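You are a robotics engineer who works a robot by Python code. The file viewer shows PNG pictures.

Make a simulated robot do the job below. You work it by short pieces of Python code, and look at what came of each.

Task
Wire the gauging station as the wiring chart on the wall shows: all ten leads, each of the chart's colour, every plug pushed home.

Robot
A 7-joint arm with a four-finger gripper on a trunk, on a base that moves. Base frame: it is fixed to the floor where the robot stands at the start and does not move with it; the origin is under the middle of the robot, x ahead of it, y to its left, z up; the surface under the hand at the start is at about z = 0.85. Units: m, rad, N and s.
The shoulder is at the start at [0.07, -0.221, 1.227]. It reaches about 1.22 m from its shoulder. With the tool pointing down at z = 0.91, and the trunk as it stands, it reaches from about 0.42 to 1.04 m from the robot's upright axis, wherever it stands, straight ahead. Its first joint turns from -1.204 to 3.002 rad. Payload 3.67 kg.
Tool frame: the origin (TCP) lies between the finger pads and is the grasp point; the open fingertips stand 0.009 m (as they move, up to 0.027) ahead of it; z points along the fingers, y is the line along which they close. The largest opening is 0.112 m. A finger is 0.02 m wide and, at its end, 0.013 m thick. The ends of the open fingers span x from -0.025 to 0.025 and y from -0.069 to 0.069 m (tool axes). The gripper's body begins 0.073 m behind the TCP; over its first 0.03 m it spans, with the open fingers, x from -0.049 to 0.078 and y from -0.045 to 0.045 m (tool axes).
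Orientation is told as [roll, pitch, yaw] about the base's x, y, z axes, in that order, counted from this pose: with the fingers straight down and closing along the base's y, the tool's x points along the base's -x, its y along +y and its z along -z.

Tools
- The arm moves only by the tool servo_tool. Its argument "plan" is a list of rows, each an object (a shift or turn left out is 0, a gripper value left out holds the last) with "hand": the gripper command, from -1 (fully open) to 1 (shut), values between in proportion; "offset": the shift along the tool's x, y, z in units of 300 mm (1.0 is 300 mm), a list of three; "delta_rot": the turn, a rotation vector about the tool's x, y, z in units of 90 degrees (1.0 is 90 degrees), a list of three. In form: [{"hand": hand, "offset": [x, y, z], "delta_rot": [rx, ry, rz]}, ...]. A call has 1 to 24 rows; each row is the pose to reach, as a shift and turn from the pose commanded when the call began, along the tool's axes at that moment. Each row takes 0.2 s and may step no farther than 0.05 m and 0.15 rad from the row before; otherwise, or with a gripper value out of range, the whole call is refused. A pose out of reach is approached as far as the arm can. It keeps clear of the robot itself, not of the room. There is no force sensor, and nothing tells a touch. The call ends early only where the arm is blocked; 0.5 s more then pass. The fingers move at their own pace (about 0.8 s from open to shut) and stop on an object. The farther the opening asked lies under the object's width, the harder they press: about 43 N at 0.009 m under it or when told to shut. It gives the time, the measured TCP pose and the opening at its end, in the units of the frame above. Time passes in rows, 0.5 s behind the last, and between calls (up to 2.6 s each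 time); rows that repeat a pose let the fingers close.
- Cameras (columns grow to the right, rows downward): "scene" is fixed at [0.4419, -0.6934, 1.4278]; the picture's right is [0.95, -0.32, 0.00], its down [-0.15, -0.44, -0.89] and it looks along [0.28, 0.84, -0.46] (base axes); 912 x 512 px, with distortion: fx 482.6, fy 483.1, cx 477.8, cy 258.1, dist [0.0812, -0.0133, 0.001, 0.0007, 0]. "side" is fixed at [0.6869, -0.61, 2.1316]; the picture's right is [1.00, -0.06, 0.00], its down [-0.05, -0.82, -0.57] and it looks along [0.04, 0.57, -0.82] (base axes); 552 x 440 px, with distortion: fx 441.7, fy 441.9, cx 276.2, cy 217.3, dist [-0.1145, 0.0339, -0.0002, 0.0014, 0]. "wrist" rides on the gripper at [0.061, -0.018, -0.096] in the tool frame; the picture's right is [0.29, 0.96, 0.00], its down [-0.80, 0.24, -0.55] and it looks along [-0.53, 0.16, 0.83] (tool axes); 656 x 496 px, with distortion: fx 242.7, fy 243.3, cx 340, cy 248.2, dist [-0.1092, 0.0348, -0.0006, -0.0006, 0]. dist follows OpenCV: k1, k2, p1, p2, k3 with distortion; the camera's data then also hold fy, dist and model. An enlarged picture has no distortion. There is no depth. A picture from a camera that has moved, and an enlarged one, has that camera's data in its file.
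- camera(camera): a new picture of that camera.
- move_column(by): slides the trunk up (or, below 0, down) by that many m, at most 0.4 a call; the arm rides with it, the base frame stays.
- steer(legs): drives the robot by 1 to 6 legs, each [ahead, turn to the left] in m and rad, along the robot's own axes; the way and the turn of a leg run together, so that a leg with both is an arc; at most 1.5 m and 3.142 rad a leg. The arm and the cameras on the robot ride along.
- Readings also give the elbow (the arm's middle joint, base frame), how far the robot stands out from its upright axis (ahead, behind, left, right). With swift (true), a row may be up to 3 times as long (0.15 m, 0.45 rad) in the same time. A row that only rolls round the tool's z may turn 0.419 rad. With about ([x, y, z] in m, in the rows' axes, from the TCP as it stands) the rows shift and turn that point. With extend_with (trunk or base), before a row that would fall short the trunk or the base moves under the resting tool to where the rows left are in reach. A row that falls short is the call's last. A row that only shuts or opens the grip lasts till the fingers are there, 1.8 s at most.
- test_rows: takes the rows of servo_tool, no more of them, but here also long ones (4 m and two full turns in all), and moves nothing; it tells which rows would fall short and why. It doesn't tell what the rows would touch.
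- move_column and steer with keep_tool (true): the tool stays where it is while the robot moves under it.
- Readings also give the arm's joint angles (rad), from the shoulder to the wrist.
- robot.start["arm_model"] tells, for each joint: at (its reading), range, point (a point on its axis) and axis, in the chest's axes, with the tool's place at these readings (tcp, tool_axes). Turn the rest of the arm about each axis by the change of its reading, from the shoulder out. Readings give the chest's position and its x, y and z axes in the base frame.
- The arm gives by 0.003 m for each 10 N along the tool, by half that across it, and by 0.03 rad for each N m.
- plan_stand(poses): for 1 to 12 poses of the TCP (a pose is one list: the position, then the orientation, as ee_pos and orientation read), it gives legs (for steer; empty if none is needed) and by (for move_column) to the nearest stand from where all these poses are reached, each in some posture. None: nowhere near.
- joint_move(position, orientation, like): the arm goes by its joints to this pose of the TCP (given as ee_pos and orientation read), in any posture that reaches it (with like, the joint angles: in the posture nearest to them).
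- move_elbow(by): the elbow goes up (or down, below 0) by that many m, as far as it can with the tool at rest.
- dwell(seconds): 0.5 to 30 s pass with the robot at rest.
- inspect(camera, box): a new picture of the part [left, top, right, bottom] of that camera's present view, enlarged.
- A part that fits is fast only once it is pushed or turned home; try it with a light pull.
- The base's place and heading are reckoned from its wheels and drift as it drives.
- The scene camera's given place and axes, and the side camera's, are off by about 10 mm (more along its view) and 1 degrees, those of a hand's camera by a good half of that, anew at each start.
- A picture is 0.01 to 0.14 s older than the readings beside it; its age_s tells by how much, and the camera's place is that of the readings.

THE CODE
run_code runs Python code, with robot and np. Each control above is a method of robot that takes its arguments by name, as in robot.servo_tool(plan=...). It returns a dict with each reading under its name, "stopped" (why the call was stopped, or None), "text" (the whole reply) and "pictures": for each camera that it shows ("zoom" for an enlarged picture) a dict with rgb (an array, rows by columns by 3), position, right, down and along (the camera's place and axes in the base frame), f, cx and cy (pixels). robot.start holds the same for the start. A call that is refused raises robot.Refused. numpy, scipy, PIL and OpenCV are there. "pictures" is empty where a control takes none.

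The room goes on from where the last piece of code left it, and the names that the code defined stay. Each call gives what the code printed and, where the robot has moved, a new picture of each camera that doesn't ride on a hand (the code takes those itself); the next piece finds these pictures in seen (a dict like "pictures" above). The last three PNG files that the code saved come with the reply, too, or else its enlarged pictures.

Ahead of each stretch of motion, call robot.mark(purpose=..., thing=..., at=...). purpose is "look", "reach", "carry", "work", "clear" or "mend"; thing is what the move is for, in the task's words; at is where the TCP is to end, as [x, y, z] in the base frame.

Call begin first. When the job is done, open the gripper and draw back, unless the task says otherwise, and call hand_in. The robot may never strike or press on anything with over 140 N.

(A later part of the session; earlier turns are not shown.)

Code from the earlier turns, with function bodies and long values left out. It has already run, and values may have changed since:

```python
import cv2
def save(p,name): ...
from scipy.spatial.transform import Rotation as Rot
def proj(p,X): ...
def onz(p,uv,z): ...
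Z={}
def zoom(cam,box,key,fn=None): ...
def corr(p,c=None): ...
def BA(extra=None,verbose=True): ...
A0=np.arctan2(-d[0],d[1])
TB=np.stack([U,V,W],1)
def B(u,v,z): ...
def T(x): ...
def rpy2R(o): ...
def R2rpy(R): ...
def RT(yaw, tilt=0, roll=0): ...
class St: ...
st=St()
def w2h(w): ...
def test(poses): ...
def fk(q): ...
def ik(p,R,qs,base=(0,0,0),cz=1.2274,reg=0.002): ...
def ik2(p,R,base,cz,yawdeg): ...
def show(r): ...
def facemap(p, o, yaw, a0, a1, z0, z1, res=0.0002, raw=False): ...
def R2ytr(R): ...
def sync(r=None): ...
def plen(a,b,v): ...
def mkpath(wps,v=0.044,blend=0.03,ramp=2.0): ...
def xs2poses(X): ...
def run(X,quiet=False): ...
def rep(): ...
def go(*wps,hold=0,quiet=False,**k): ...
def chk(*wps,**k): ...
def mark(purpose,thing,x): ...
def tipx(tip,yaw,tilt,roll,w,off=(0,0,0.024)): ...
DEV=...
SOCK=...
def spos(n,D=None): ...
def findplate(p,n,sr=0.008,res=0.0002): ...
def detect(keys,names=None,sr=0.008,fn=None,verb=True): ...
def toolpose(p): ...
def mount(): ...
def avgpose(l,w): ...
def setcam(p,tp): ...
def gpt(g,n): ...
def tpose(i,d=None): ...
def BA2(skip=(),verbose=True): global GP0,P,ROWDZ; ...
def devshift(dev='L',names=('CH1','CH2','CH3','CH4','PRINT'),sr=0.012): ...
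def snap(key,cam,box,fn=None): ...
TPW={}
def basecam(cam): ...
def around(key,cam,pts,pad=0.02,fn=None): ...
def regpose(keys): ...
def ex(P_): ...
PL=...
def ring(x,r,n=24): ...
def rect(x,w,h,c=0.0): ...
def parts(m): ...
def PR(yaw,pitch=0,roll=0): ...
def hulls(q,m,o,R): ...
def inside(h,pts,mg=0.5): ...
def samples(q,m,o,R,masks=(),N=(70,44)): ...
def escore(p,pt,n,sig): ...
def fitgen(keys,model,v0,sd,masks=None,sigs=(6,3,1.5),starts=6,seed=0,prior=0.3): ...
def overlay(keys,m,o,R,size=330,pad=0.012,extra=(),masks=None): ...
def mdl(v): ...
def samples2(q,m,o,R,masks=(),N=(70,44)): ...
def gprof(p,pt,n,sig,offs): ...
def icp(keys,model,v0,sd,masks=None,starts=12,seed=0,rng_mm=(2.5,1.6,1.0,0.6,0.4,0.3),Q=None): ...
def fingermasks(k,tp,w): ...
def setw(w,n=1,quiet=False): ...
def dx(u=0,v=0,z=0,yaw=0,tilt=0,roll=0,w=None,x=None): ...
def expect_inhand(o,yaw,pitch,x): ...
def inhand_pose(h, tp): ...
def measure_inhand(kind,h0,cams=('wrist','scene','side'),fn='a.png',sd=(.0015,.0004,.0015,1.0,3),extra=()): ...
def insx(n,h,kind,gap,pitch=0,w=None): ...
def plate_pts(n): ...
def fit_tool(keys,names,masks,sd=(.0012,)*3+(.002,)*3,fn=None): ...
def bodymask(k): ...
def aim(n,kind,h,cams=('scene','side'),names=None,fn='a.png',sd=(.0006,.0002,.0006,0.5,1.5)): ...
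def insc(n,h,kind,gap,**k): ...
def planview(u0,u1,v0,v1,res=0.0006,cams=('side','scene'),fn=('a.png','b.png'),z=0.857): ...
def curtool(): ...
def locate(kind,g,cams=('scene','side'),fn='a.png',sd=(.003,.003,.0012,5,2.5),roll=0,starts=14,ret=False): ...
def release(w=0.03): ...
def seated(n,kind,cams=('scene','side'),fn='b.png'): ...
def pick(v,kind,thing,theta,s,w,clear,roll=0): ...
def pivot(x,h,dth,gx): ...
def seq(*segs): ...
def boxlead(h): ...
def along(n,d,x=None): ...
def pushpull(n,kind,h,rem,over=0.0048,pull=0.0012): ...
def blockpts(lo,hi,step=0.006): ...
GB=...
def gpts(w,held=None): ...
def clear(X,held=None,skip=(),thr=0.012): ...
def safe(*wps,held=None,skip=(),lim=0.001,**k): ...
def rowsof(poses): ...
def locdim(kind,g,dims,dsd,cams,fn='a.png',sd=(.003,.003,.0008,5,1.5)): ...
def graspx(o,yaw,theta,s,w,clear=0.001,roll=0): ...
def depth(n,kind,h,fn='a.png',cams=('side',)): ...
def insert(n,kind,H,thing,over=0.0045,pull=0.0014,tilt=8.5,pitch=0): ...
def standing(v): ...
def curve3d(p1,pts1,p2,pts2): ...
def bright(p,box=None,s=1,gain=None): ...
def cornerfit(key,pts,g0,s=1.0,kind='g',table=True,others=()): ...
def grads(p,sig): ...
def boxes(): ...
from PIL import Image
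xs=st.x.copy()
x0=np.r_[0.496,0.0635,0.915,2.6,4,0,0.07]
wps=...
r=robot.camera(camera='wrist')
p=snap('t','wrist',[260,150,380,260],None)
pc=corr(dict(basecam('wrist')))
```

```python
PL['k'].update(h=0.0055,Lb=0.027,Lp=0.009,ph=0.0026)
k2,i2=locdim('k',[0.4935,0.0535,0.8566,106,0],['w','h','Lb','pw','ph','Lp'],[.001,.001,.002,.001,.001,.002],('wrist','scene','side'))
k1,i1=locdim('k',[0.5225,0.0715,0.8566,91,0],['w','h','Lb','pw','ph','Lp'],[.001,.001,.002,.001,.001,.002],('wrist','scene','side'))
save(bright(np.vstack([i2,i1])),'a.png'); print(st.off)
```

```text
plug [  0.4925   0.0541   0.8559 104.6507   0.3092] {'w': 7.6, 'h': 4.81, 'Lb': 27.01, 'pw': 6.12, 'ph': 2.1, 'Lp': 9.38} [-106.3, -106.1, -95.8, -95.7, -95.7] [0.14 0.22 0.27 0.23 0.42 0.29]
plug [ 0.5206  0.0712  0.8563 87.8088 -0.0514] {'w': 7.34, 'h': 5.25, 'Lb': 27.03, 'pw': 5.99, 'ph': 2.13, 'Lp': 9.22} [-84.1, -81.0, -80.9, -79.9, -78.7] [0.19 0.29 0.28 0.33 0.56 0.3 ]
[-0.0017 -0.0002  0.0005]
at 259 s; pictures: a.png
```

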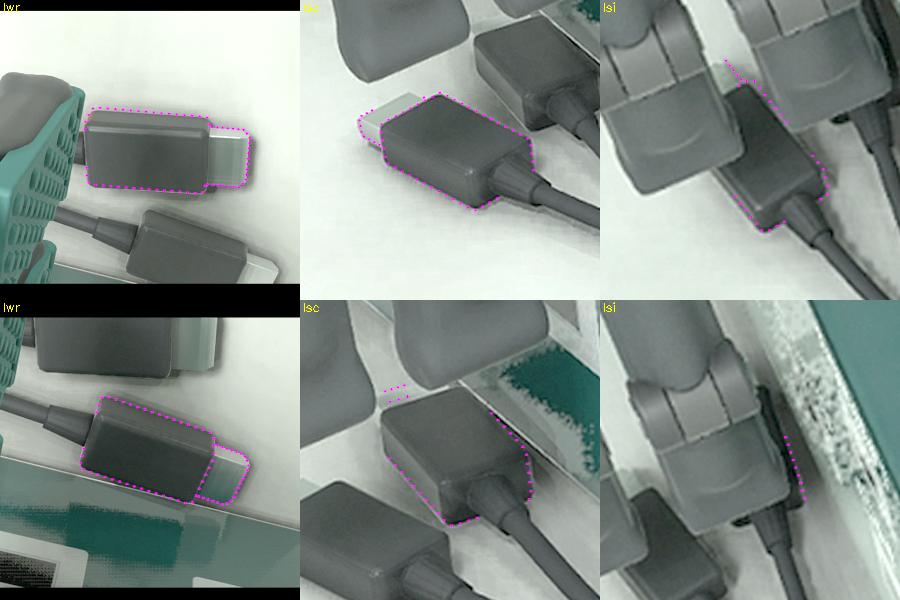

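```python
PL['k'].update(w=0.0077,h=0.005,Lb=0.027,pw=0.006,ph=0.0022,Lp=0.0093)
x1=along('CH4',0.0755); print(x1)
mark('work','data logger',x1); go(x1,v=0.012,ramp=2)
r=robot.camera(camera='wrist'); Image.fromarray(bright(r['pictures']['wrist']['rgb'])).resize((1312,992),Image.LANCZOS).save('a.png')
p=zoom('scene',[305,195,525,385],'t'); save(bright(p['rgb']),'b.png')
```

```text
[0.5714 0.0669 0.915  2.6    4.     0.     0.07  ]
t 261.3 cmd [0.5714 0.0669 0.915  2.6    4.     0.     0.07  ] err mm [-9.4 -1.7  0.7] deg [-0.21 -1.25 -0.11] w 0.0701 q [ 2.52  0.03  0.03  2.09 -0.15 -0.39  0.54] cz 1.1558
at 261 s; pictures: scene, side, a.png, b.png
```

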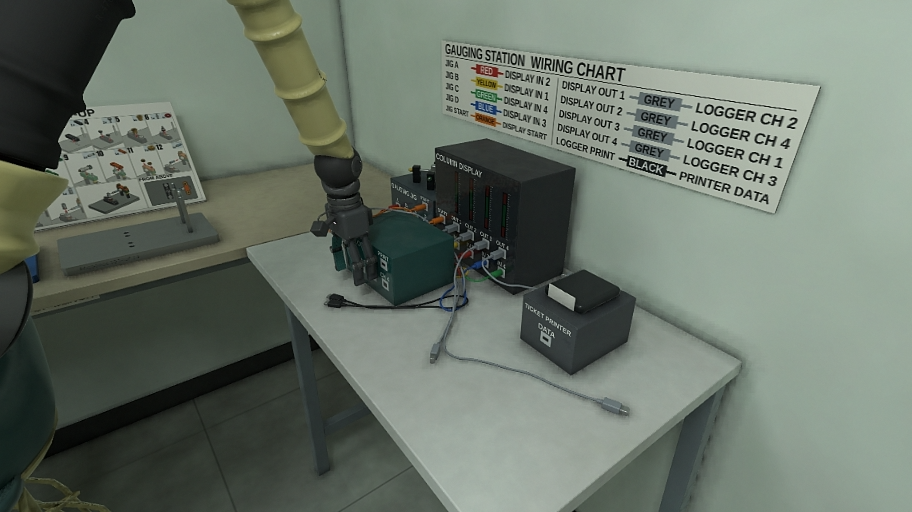

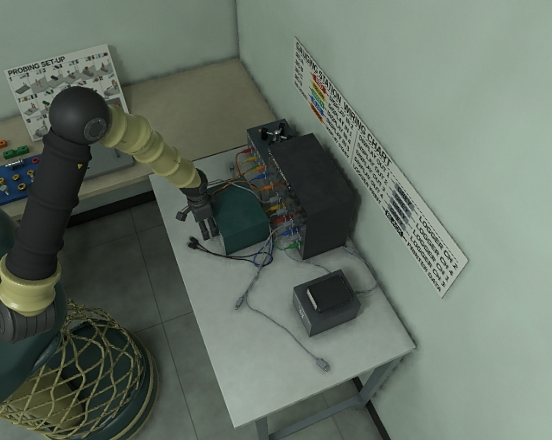

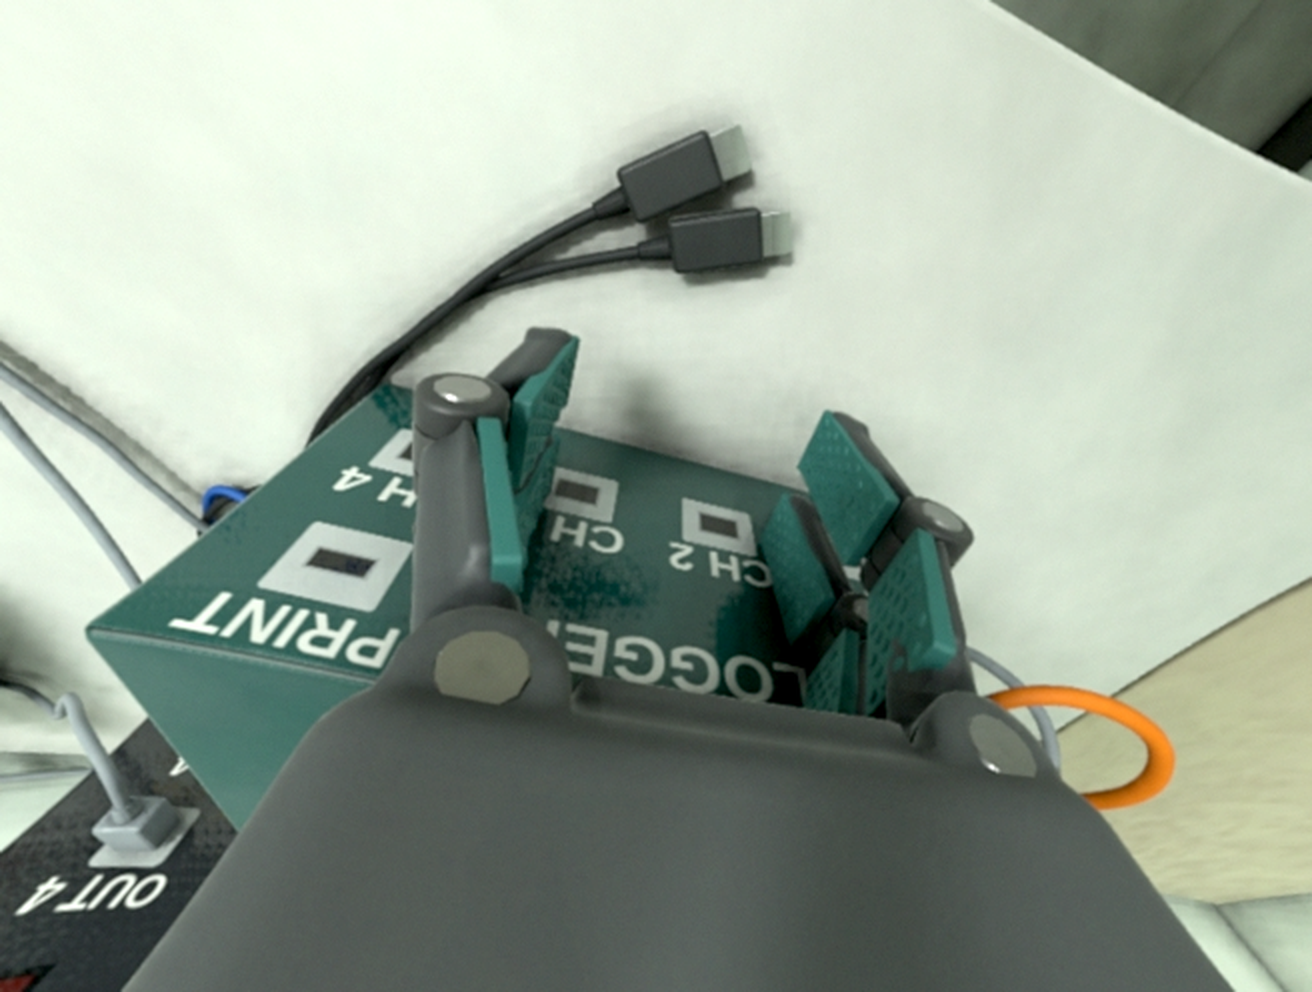

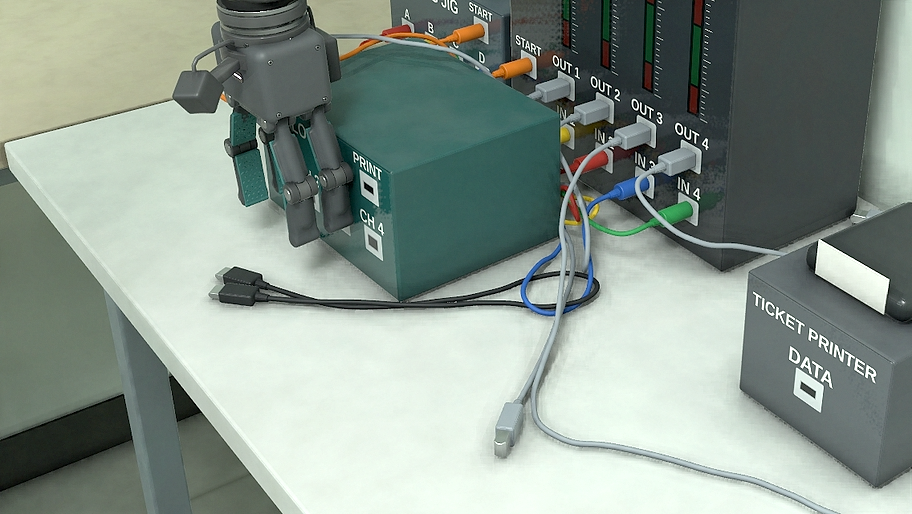

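```python
import copy
DEV['L1']=copy.deepcopy(DEV['L'])
DEV['L']['o']=DEV['L1']['o']+B(0.059,0.002,0)-B(0,0,0)
d=devshift(sr=0.012); print(d)
save(np.hstack([findplate(Z['t'],n,0.012)['im'] for n in ('CH4','PRINT')]),'a.png')
def lcentre(D):
    Rd=Rot.from_euler('z',D['yaw']).as_matrix(); return T(D['o']+Rd@np.array([0.08,0.072,0]))
print(lcentre(DEV['L0']),lcentre(DEV['L']))
```

```text
{'CH4': array([-2.8,  1.4,  0. ]), 'PRINT': array([-2.8,  1.4,  0. ])}
[0.7139 0.0703 0.8931] [0.6701 0.0666 0.8926]
at 261 s; pictures: a.png
```

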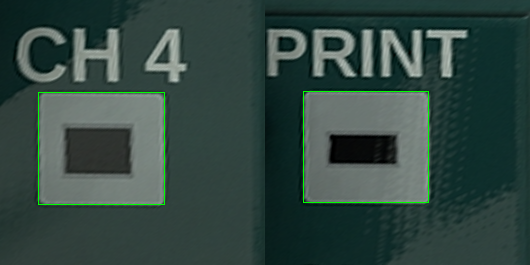

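```python
def fitdev(dev,cams=('scene','side','wrist'),sr=0.005,fn=None,freez=False,wsig=0.9,apply=True,sdp=(0.004,0.004,0.0006,0.03)):
    names=[s for s in SOCK if SOCK[s][0]==dev]; obs=[]; tiles=[]
    for c in cams:
        for n in names:
            try: p=around('fd',c,[spos(n)],0.03)
            except Exception as e: continue
            uv=proj(corr(p),spos(n)); H_,W_=p['rgb'].shape[:2]
            if not(5<uv[0]<W_-5 and 5<uv[1]<H_-5): continue
            f=findplate(p,n,sr)
            if f['ok']:
                obs.append((c,n,corr(p),f['uv'])); t=cv2.resize(f['im'],(130,130),interpolation=cv2.INTER_AREA); cv2.putText(t,c+' '+n,(1,9),0,0.33,(0,255,0),1); tiles.append(t)
    D0=copy.deepcopy(DEV[dev]); sig={'scene':0.25,'side':0.5,'wrist':0.2}
    def mk(z):
        D=copy.deepcopy(D0); D['o']=D0['o']+TB@np.array([z[0],z[1],z[2]]); D['yaw']=D0['yaw']+z[3]; return D
    def res(z):
        D={dev:mk(z)}; r=[]
        for c,n,q,uv in obs:
            X=spos(n,D)-(TB@z[4:7] if c=='wrist' else 0); ppm=q['f']/np.linalg.norm(X-q['position'])/1000
            r+=list((proj(q,X)-uv)/ppm/sig[c])
        return np.r_[r,z[:4]/np.array(sdp),z[4:7]/(wsig*1e-3)]
    from scipy.optimize import least_squares
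    s=least_squares(res,np.zeros(7),x_scale=1e-3); C=np.linalg.inv(s.jac.T@s.jac); D=mk(s.x)
    print(dev,[(c,n) for c,n,_,_ in obs]); print(' o',T(D['o']),'yaw %.2f'%np.degrees(D['yaw']-A0),'shift mm',np.round(s.x[:3]*1e3,2),'sd',np.round(np.sqrt(np.diag(C))[:3]*1e3,2),'%.2f deg'%np.degrees(np.sqrt(C[3,3])),'wrist off',np.round(s.x[4:7]*1e3,1),'rms',np.round(np.sqrt(np.mean(s.fun[:2*len(obs)]**2)),2))
    if dev=='L': print(' logger from start mm',np.round((lcentre(D)-lcentre(DEV['L0']))[:2]*1e3,1))
    if apply: DEV[dev]=D
    if fn and tiles: save(np.hstack(tiles),fn)
    return D
p=zoom('wrist',[300,220,380,280],'t'); TPW['t%.1f'%st.last['time']]=avgpose([toolpose(p),(np.array(st.last['ee_pos']),rpy2R(st.last['orientation']))],[1,1])
D=fitdev('L',fn='a.png')
```

```text
L [('wrist', 'CH2')]
 o [ 0.5916 -0.0084  0.8926] yaw 3.12 shift mm [-1.8   0.48 -0.03] sd [2.46 0.98 0.6 ] 1.42 deg wrist off [ 0.1 -0.   0.1] rms 0.02
 logger from start mm [-46.4  -2.5]
at 261 s; pictures: a.png
```

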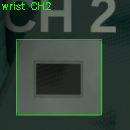

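```python
D=fitdev('L',fn='a.png',sr=0.007)
```

```text
L [('scene', 'CH4'), ('scene', 'PRINT'), ('wrist', 'CH2'), ('wrist', 'PRINT')]
 o [ 0.5906 -0.0078  0.8928] yaw 2.25 shift mm [-1.04  0.63  0.18] sd [0.33 0.58 0.37] 0.21 deg wrist off [0.2 0.5 0.6] rms 0.12
 logger from start mm [-46.3  -3. ]
at 261 s; pictures: a.png
```

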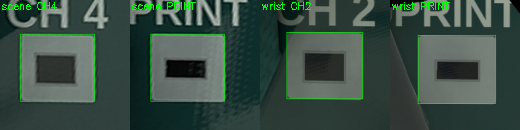

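```python
p=zoom('side',[205,150,305,265],'t'); save(cv2.resize(bright(p['rgb']),None,fx=2,fy=2,interpolation=cv2.INTER_CUBIC),'a.png')
p=zoom('scene',[415,215,515,315],'t'); save(bright(p['rgb']),'b.png')
p=zoom('scene',[405,320,485,375],'t'); save(bright(p['rgb']),'c.png')
```

```text
at 261 s; pictures: a.png, b.png, c.png
```

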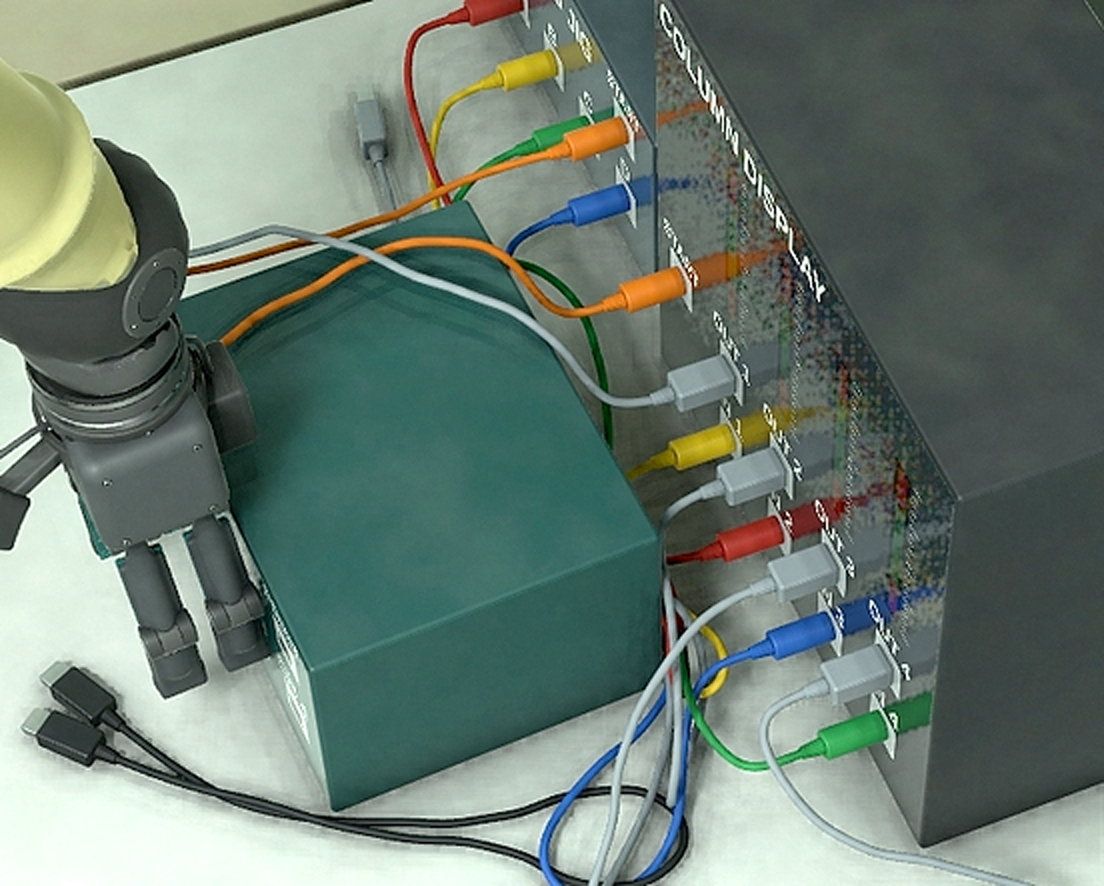

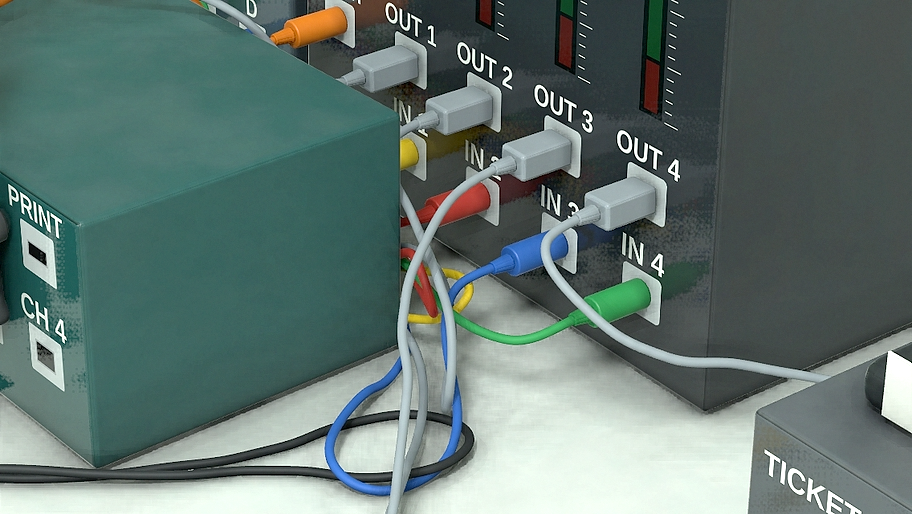

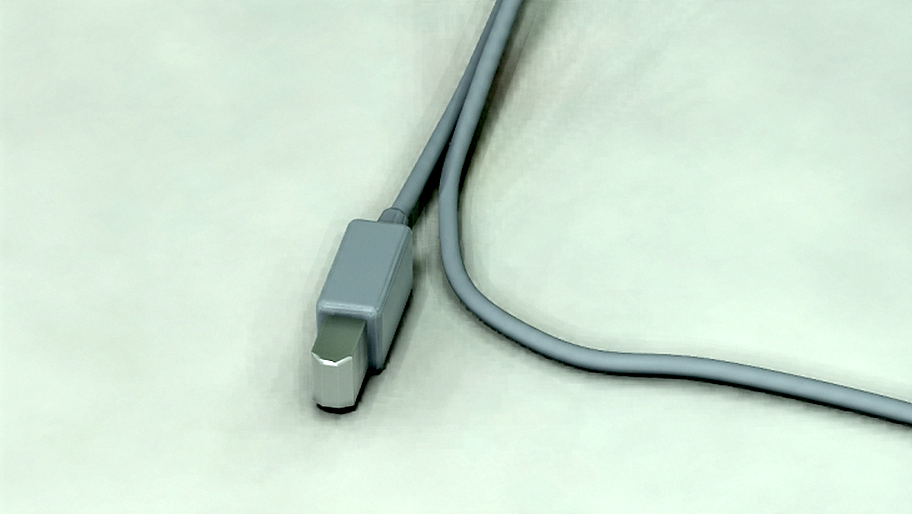

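```python
x1=along('CH4',0.0055); mark('work','data logger',x1); go(x1,v=0.005,ramp=1)
DEV['L']['o']=DEV['L']['o']+TB@np.array([0.005,0,0])
p=zoom('wrist',[300,220,380,280],'t'); TPW['t%.1f'%st.last['time']]=avgpose([toolpose(p),(np.array(st.last['ee_pos']),rpy2R(st.last['orientation']))],[1,1])
D=fitdev('L',sr=0.007)
pc=corr(basecam('scene')); print(T(onz(pc,(624,410),0.857)),T(onz(pc,(603,402),0.857)),T(onz(pc,(433,358),0.859)),T(onz(pc,(437,343),0.859)))
```

```text
t 262.4 cmd [0.5769 0.0671 0.915  2.6    4.     0.     0.07  ] err mm [-10.9   0.4   1.4] deg [-0.5  -1.14 -0.11] w 0.0701 q [ 2.52  0.03  0.02  2.08 -0.15 -0.39  0.54] cz 1.1558
L [('scene', 'CH4'), ('scene', 'PRINT'), ('wrist', 'CH2'), ('wrist', 'PRINT')]
 o [ 0.5956 -0.0073  0.8928] yaw 2.00 shift mm [ 0.06  0.45 -0.01] sd [0.33 0.58 0.37] 0.21 deg wrist off [ 0.6 -0.3  0.2] rms 0.15
 logger from start mm [-40.9  -2.9]
[ 0.7303 -0.5095  0.857 ] [ 0.7176 -0.4791  0.857 ] [ 0.5598 -0.2292  0.859 ] [ 0.5894 -0.1986  0.859 ]
at 262 s; pictures: scene, side, 855_zoom.png, 856_zoom.png, 857_zoom.png
```

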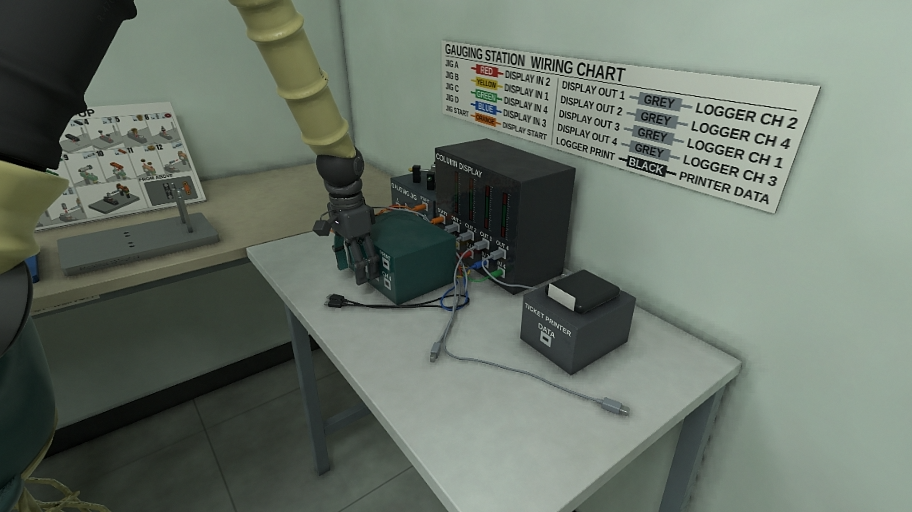

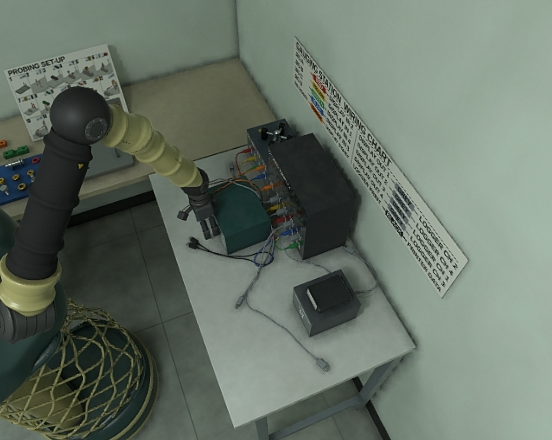

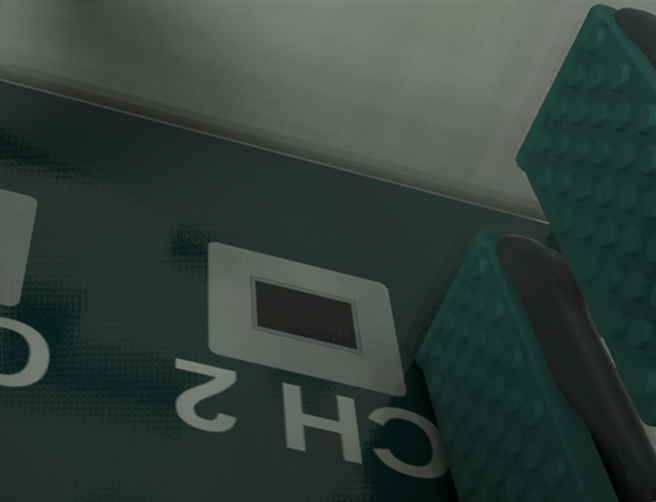

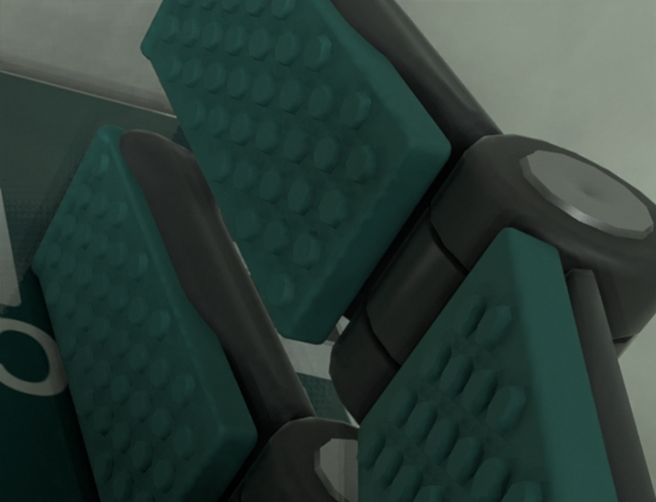

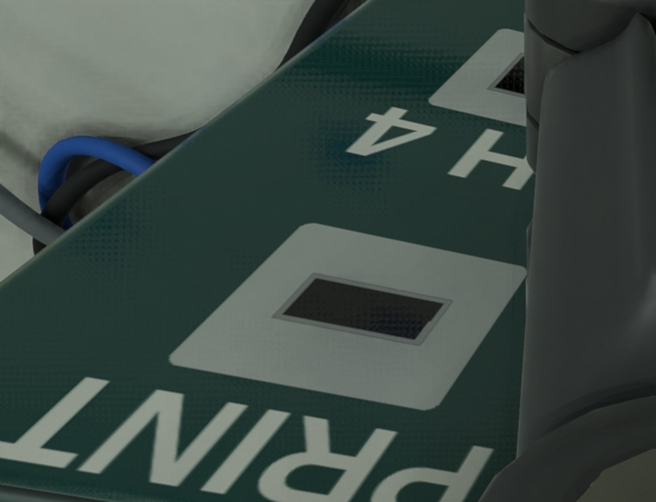

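```python
va=locate('g',[0.729,-0.506,0.8571,-67,0],sd=(.003,.003,.0005,5,1))
g=graspx(va,va[3],1,0.008,0.034,0.001); hov=dx(z=0.028,x=g); print(hov)
wps=[along('CH4',-0.035,dx(z=0.008)),np.r_[0.53,-0.08,0.96,-10,2,0,0.045],np.r_[0.63,-0.39,0.96,-50,1,0,0.034],dx(z=0.015,u=-0.008,x=hov),hov]
print(clear(mkpath(wps,blend=0.05),thr=0.03)); print(chk(*wps,blend=0.05)[:300])
x0=st.x.copy(); st.x=hov; print(clear([g],thr=0.03)); st.x=x0; print({k:(a.min(0),a.max(0)) for k,a in GB.items()})
```

```text
plug [  0.7261  -0.5058   0.8581 -66.6416   0.0434] [-76.1, -75.9, -75.2, -74.9, -74.7] sd [0.13 0.14 0.22] [0.4 0.6]
[  0.7129  -0.4751   0.9072 -66.6416   1.       0.       0.034 ]
{'body/L': (25.4, 0), 'fing/L': (-7.7, 0), 'fing/P': (15.1, 15), 'body/P': (26.3, 16)}
every row is in reach
{'body/P': (20.2, 0), 'fing/P': (26.9, 0)}
{'body': (array([-0.031, -0.043, -0.14 ]), array([ 0.031,  0.043, -0.075])), 'box': (array([-0.049, -0.018, -0.122]), array([-0.03 ,  0.018, -0.084])), 'cam': (array([ 0.048, -0.038, -0.128]), array([ 0.084,  0.002, -0.09 ])), 'wrist': (array([-0.052, -0.052, -0.25 ]), array([ 0.052,  0.052, -0.15 ]))}
at 262 s; pictures: scene, side, a.png
```

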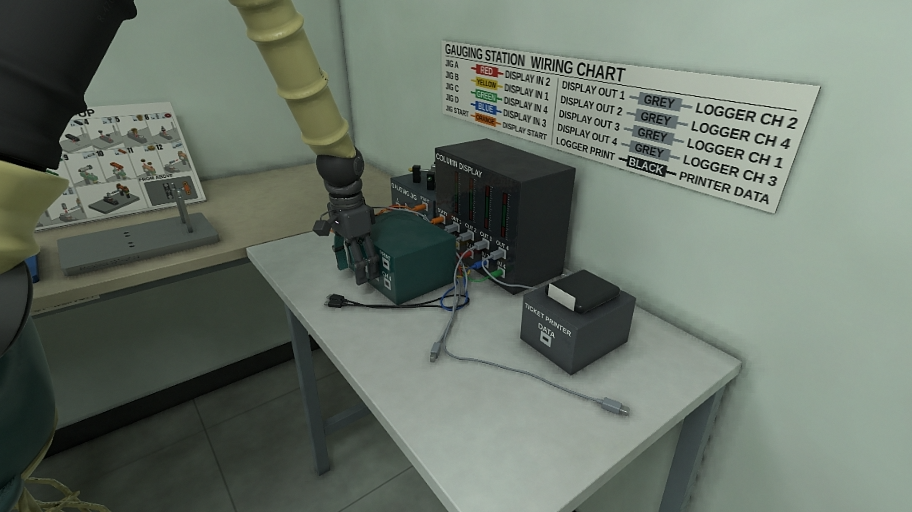

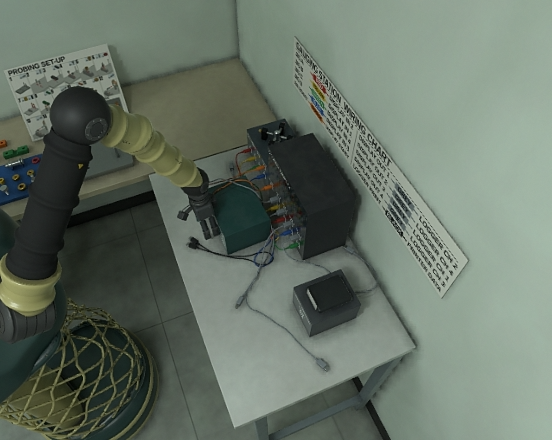

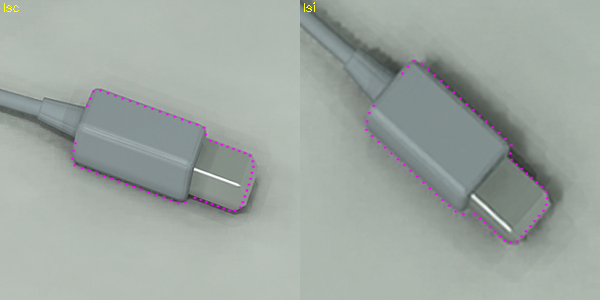

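```python
va[2]=0.8571; va[4]=0
mark('reach','grey lead',hov); go(*wps,blend=0.04)
v=locate('g',np.r_[va,0],cams=('wrist','scene','side'),sd=(.002,.002,.0008,3,1,8)); print(st.off,T(st.last['elbow']))
D=fitdev('L',cams=('scene','side'),sr=0.007,fn='b.png')
```

```text
t 266.3 cmd [  0.7129  -0.4751   0.9072 -66.6416   1.       0.       0.034 ] err mm [-1.8 -0.1 -1. ] deg [-0.06 -0.14 -0.17] w 0.0342 q [ 2.52  0.56 -0.68  1.66  0.02 -0.65  0.73] cz 1.1574
plug [  0.7297  -0.5048   0.8556 -67.8487   0.0759  -0.132 ] [-79.4, -79.3, -79.0, -78.5, -69.2] sd [0.13 0.14 0.19] [0.5 0.6 1.7]
[-0.0014  0.0002 -0.    ] [ 0.4165 -0.3287  1.4853]
L [('scene', 'CH4'), ('scene', 'CH3'), ('scene', 'CH2'), ('scene', 'CH1'), ('scene', 'PRINT')]
 o [ 0.5957 -0.0073  0.8928] yaw 2.04 shift mm [ 0.02 -0.01  0.03] sd [0.5  0.93 0.56] 0.12 deg wrist off [0. 0. 0.] rms 0.12
 logger from start mm [-40.9  -2.9]
at 266 s; pictures: scene, side, a.png, b.png
```

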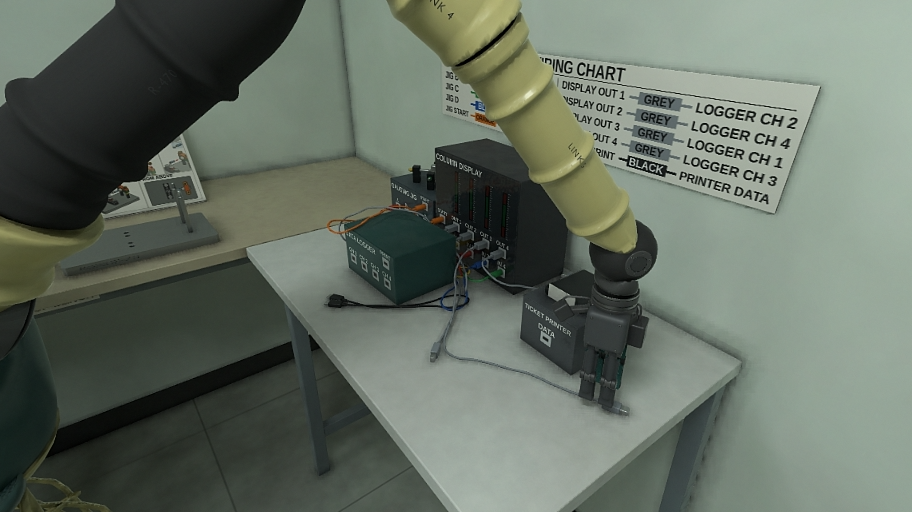

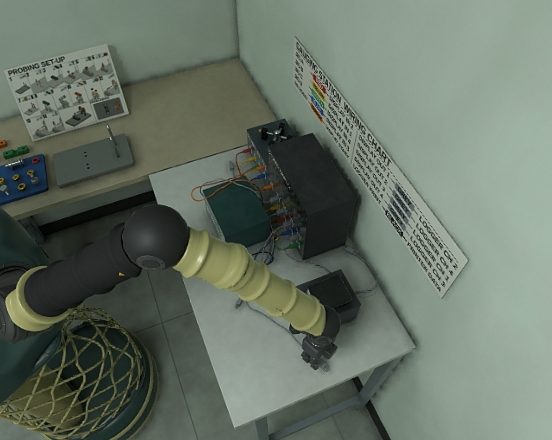

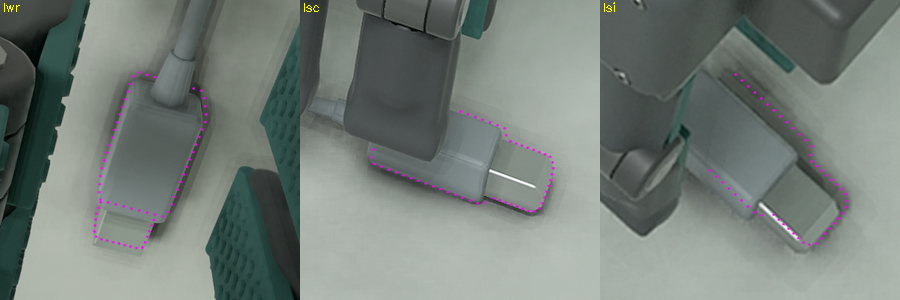

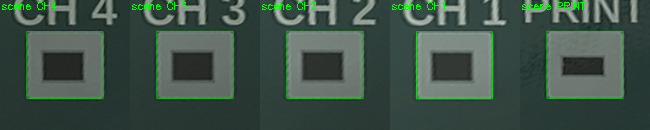

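```python
v=locate('g',np.r_[0.7275,-0.5062,0.8571,-66.6,0,0],cams=('wrist',),sd=(.002,.002,.0003,3,0.7,5)); print(st.off)
r=robot.camera(camera='wrist'); Image.fromarray(bright(r['pictures']['wrist']['rgb'])).resize((1312,992),Image.LANCZOS).save('b.png')
p=zoom('scene',[315,195,465,300],'t'); save(bright(p['rgb']),'c.png')
```

```text
plug [  0.73    -0.5058   0.8571 -66.829    0.0331   1.7363] [-40.9, -40.8, -40.8, -40.7, -40.7] sd [0.18 0.23 0.29] [0.5 0.6 1.6]
[-0.0014  0.0002 -0.    ]
at 266 s; pictures: a.png, b.png, c.png
```

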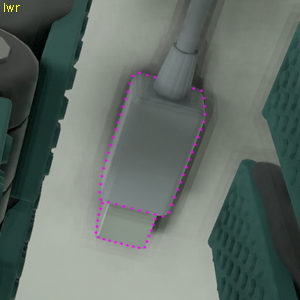

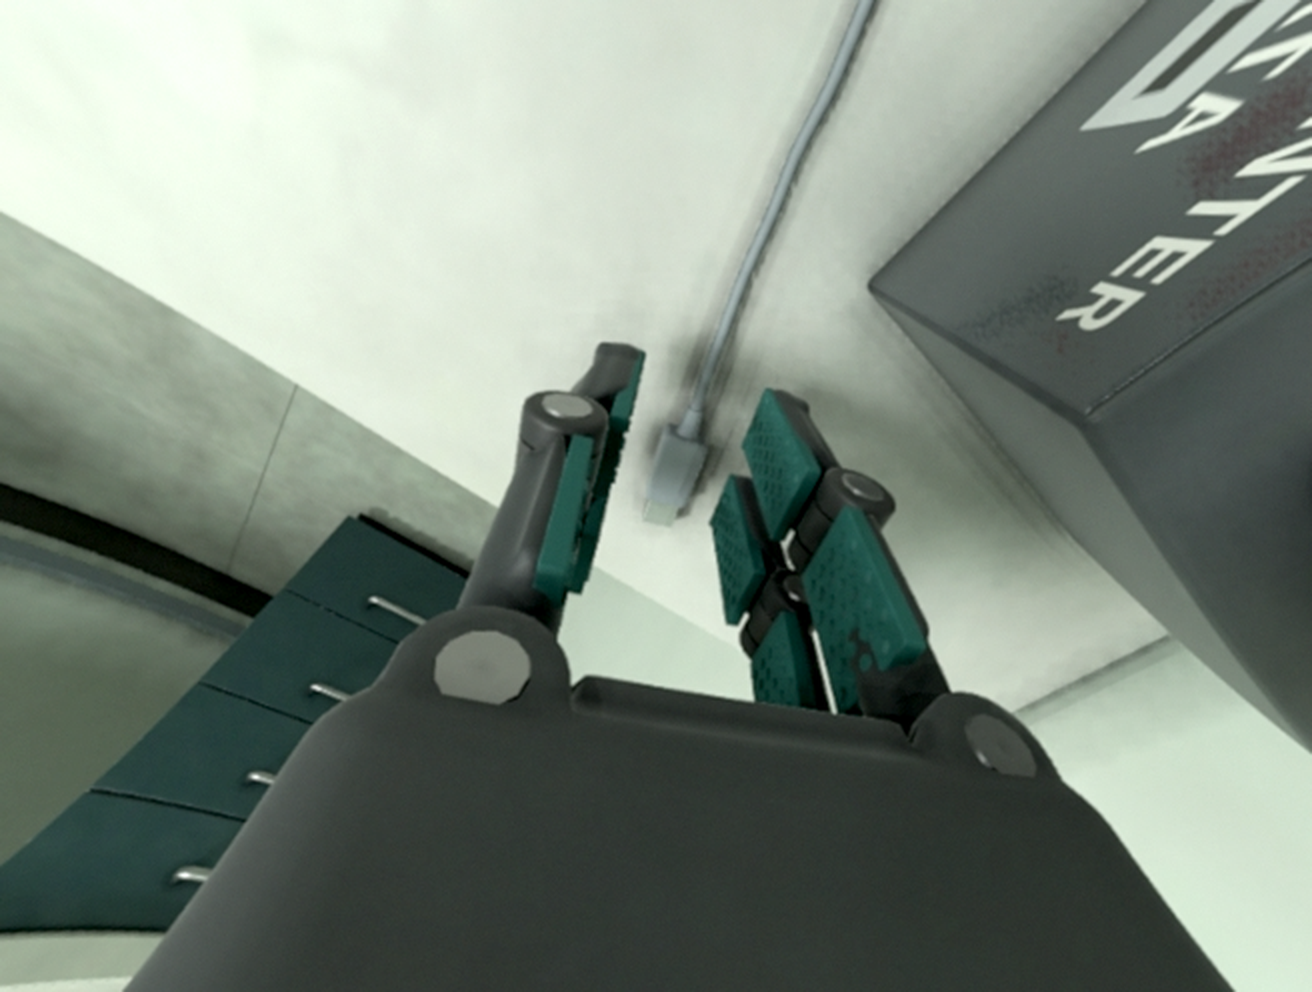

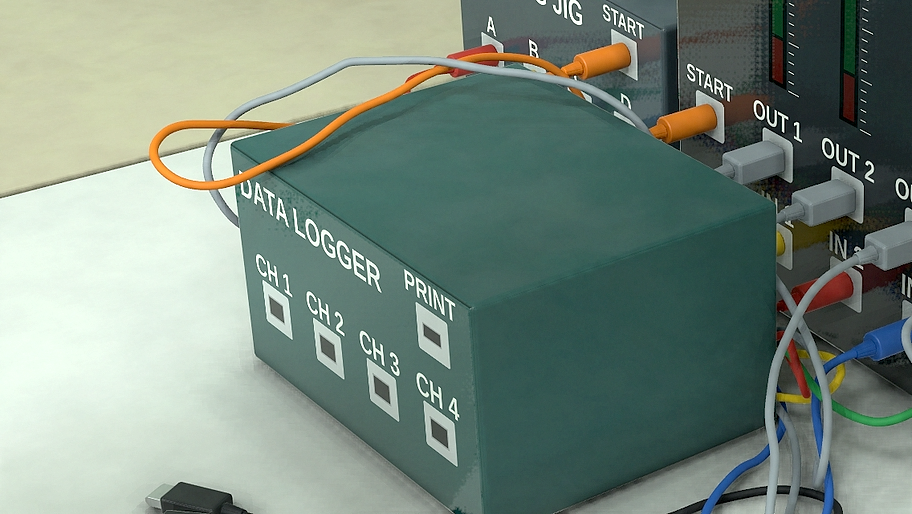

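```python
p1=zoom('scene',[315,195,435,275],'o1'); save(bright(p1['rgb']),'a.png')
p2=zoom('side',[175,150,265,222],'o2'); save(cv2.resize(bright(p2['rgb']),None,fx=2,fy=2,interpolation=cv2.INTER_CUBIC),'b.png'); print(p1['rgb'].shape,p2['rgb'].shape)
```

```text
(514, 912, 3) (443, 552, 3)
at 266 s; pictures: a.png, b.png
```

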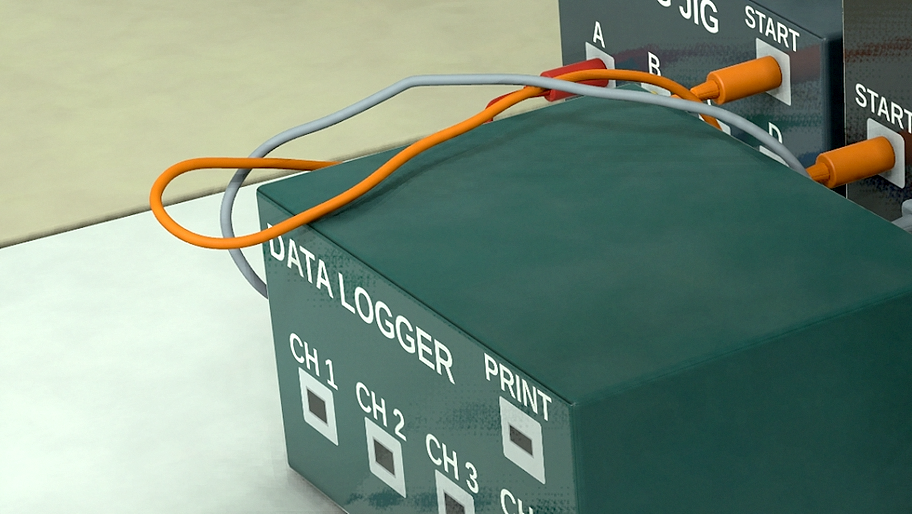

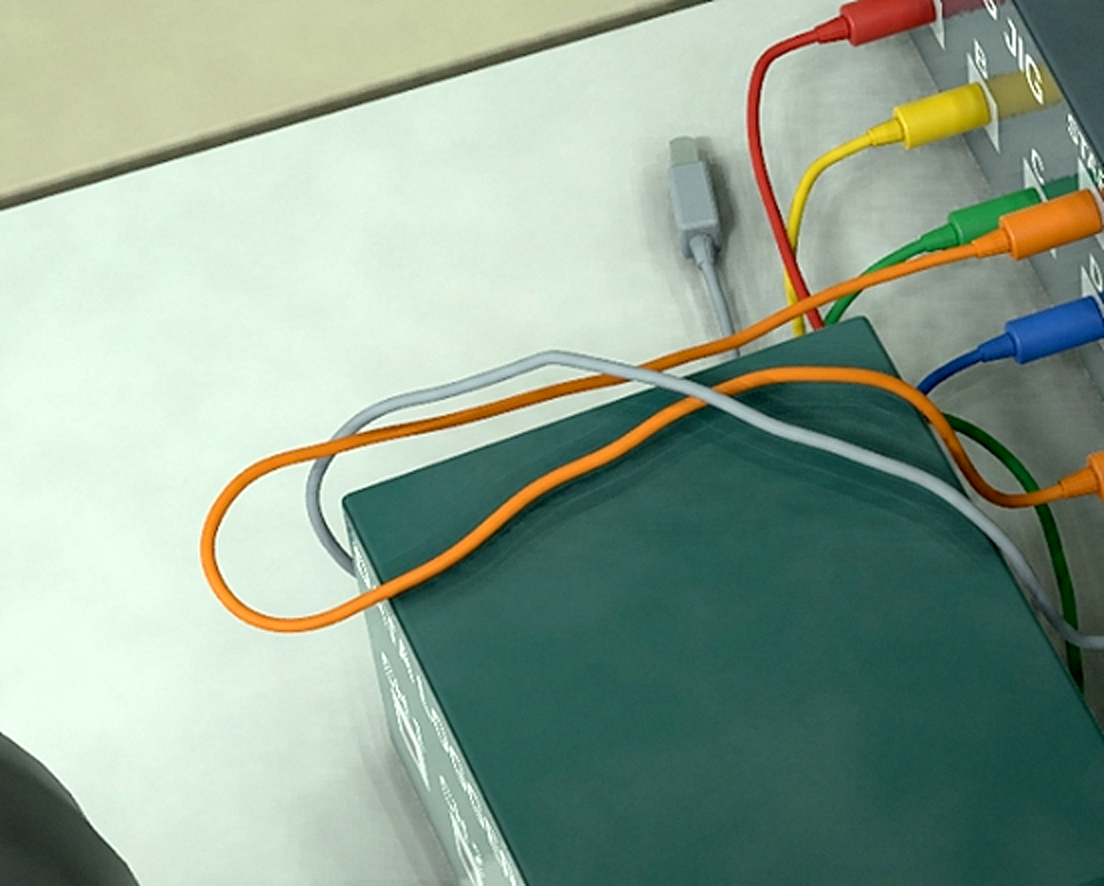

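```python
s2=np.array([(700,405),(620,450),(530,495),(460,555),(390,590),(330,618),(280,627),(230,600),(207,550),(225,498),(270,462),(340,445),(450,418),(600,380)])/2
C=curve3d(p1,[(400,160),(310,217),(260,238),(220,244),(175,228),(157,202),(175,172),(220,163),(300,165)],p2,s2)
s3=np.array([(800,432),(700,395),(620,370),(550,357),(470,385),(390,405),(340,440),(314,490),(322,535),(350,570)])/2
C2=curve3d(p1,[(600,93),(500,80),(412,80),(330,120),(260,152),(228,205),(238,255),(262,290)],p2,s3)
```

```text
(400, 160) [0.6586 0.1949 0.9503] [array([-0.4,  0.1]), array([ 0.1, -0.2])]
(310, 217) [0.6307 0.2178 0.9259] [array([-0.6,  0. ]), array([ 0.2, -0.2])]
(260, 238) [0.5729 0.1284 0.9669] [array([-0.3,  0.1]), array([ 0. , -0.3])]
(220, 244) [0.5971 0.2246 0.9214] [array([-0.6,  0. ]), array([ 0.2, -0.2])]
(175, 228) [0.5749 0.2089 0.9399] [array([0. , 0.2]), array([-0.2, -0.3])]
(157, 202) [0.5537 0.1674 0.9712] [array([-0.2,  0.1]), array([-0.1, -0.3])]
(175, 172) [0.5634 0.1729 0.978 ] [array([-0.6,  0. ]), array([ 0.2, -0.2])]
(220, 163) [0.552  0.1028 1.0092] [array([0.8, 0.4]), array([-0.6, -0.5])]
(300, 165) [0.5782 0.1012 1.0024] [array([-0.6,  0. ]), array([ 0.2, -0.2])]
(600, 93) [0.7066 0.1268 0.9886] [array([-0.7,  0. ]), array([ 0.2, -0.2])]
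(500, 80) [0.6803 0.152  0.9915] [array([-0.1,  0.2]), array([-0.1, -0.3])]
(412, 80) [0.6561 0.1734 0.9901] [array([-0.2,  0.1]), array([-0.1, -0.3])]
(330, 120) [0.6273 0.1834 0.9782] [array([-0.5,  0.1]), array([ 0.1, -0.2])]
(260, 152) [0.6011 0.1865 0.9712] [array([0.1, 0.2]), array([-0.2, -0.3])]
(228, 205) [0.5851 0.1826 0.956 ] [array([-0.1,  0.2]), array([-0.1, -0.3])]
(238, 255) [0.61   0.2406 0.9071] [array([-0.6,  0.1]), array([ 0.2, -0.2])]
(262, 290) [0.6325 0.2747 0.8722] [array([0.4, 0.3]), array([-0.4, -0.4])]
at 266 s; pictures: none, as the robot has not moved
```

```python
v=v[:5].copy(); v[4]=0
h0=pick(v,'g','grey lead',1,0.008,0.034,0.001); print(h0)
st.off=np.array([-0.0015,0.0,0.0005]); st.doff=np.zeros(3); w=st.x[6]
pre=insc('CH1',h0,'g',0.008); print(pre)
wps=[dx(z=0.04,u=-0.005),np.r_[0.63,-0.38,1.15,-67,1,0,w],np.r_[0.53,-0.15,1.16,-67,1,0,w],np.r_[0.548,-0.03,1.0,-67,1,0,w]]
mark('carry','grey lead to LOGGER CH 1',pre)
print(clear(mkpath(wps,blend=0.06),('g',h0),thr=0.03)); print(chk(*wps,blend=0.06)[:300])
wps2=[np.r_[0.548,0.07,0.975,-60,1,0,w],np.r_[0.537,0.125,0.94,-20,1,0,w],dx(u=-0.004,z=0.006,x=pre),pre]
print(clear(mkpath(wps+wps2,blend=0.06),('g',h0),thr=0.03)); print(chk(*(wps+wps2),blend=0.06)[:300])
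```

```text
t 267.4 cmd [  0.7182  -0.4752   0.8793 -66.829    1.       0.       0.034 ] err mm [-2.2 -0.3  0.9] deg [ 0.12 -0.03 -0.17] w 0.0342 q [ 2.47  0.59 -0.65  1.64  0.03 -0.62  0.73] cz 1.1574
closed on 0.016
[-0.033   0.      0.0227  0.      1.    ]
[0.5384 0.1345 0.9144 2.0351 1.     0.     0.005 ]
{'body/P': (20.5, 0), 'fing/P': (19.4, 2), 'fing/L': (21.2, 18)}
every row is in reach
{'body/P': (20.5, 0), 'fing/P': (19.4, 2), 'fing/L': (12.1, 22), 'plug/L': (6.5, 28)}
every row is in reach
at 268 s; pictures: scene, side
```

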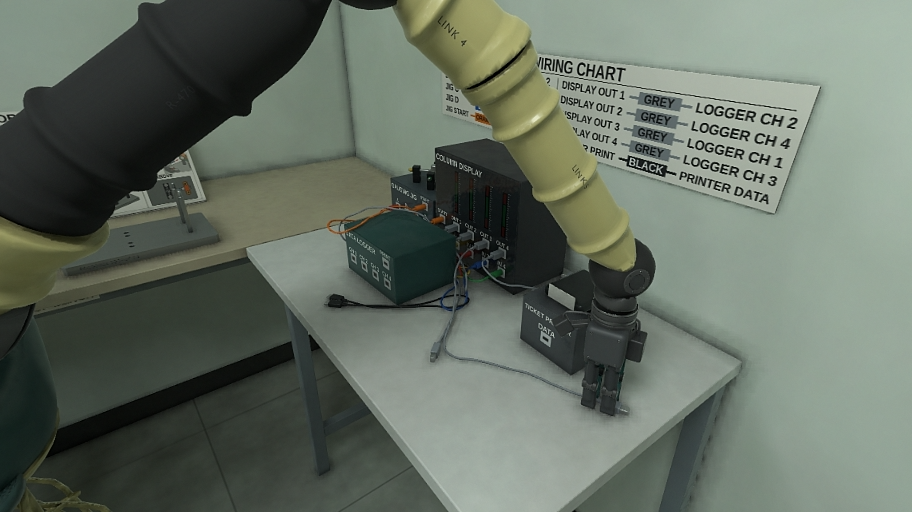

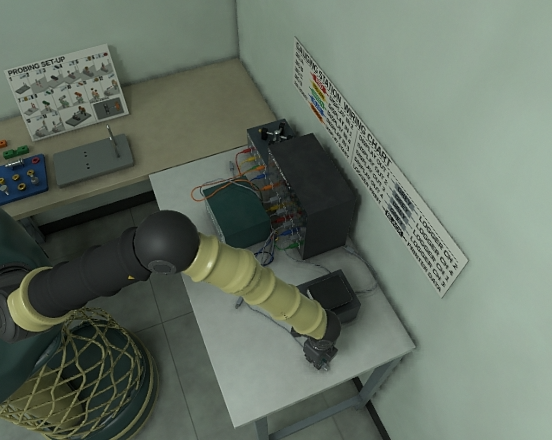

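```python
safe(*wps,held=('g',h0),blend=0.06); print(T(st.last['elbow']))
p=zoom('scene',[305,195,525,385],'t'); save(bright(p['rgb']),'a.png')
p=zoom('side',[165,170,305,320],'t'); save(cv2.resize(bright(p['rgb']),None,fx=2,fy=2,interpolation=cv2.INTER_CUBIC),'b.png')
r=robot.camera(camera='wrist'); Image.fromarray(bright(r['pictures']['wrist']['rgb'])).resize((1312,992),Image.LANCZOS).save('c.png')
```

```text
clear {} | every row is in reach
t 272.2 cmd [  0.548  -0.03    1.    -67.      1.      0.      0.005] err mm [-1.3  1.3  0.7] deg [-0.28 -0.2   0.06] w 0.016 q [ 2.66 -0.19 -0.3   2.18  0.52 -0.61  0.99] cz 1.1552
[0.2476 0.0179 1.5944]
at 272 s; pictures: scene, side, a.png, b.png, c.png
```

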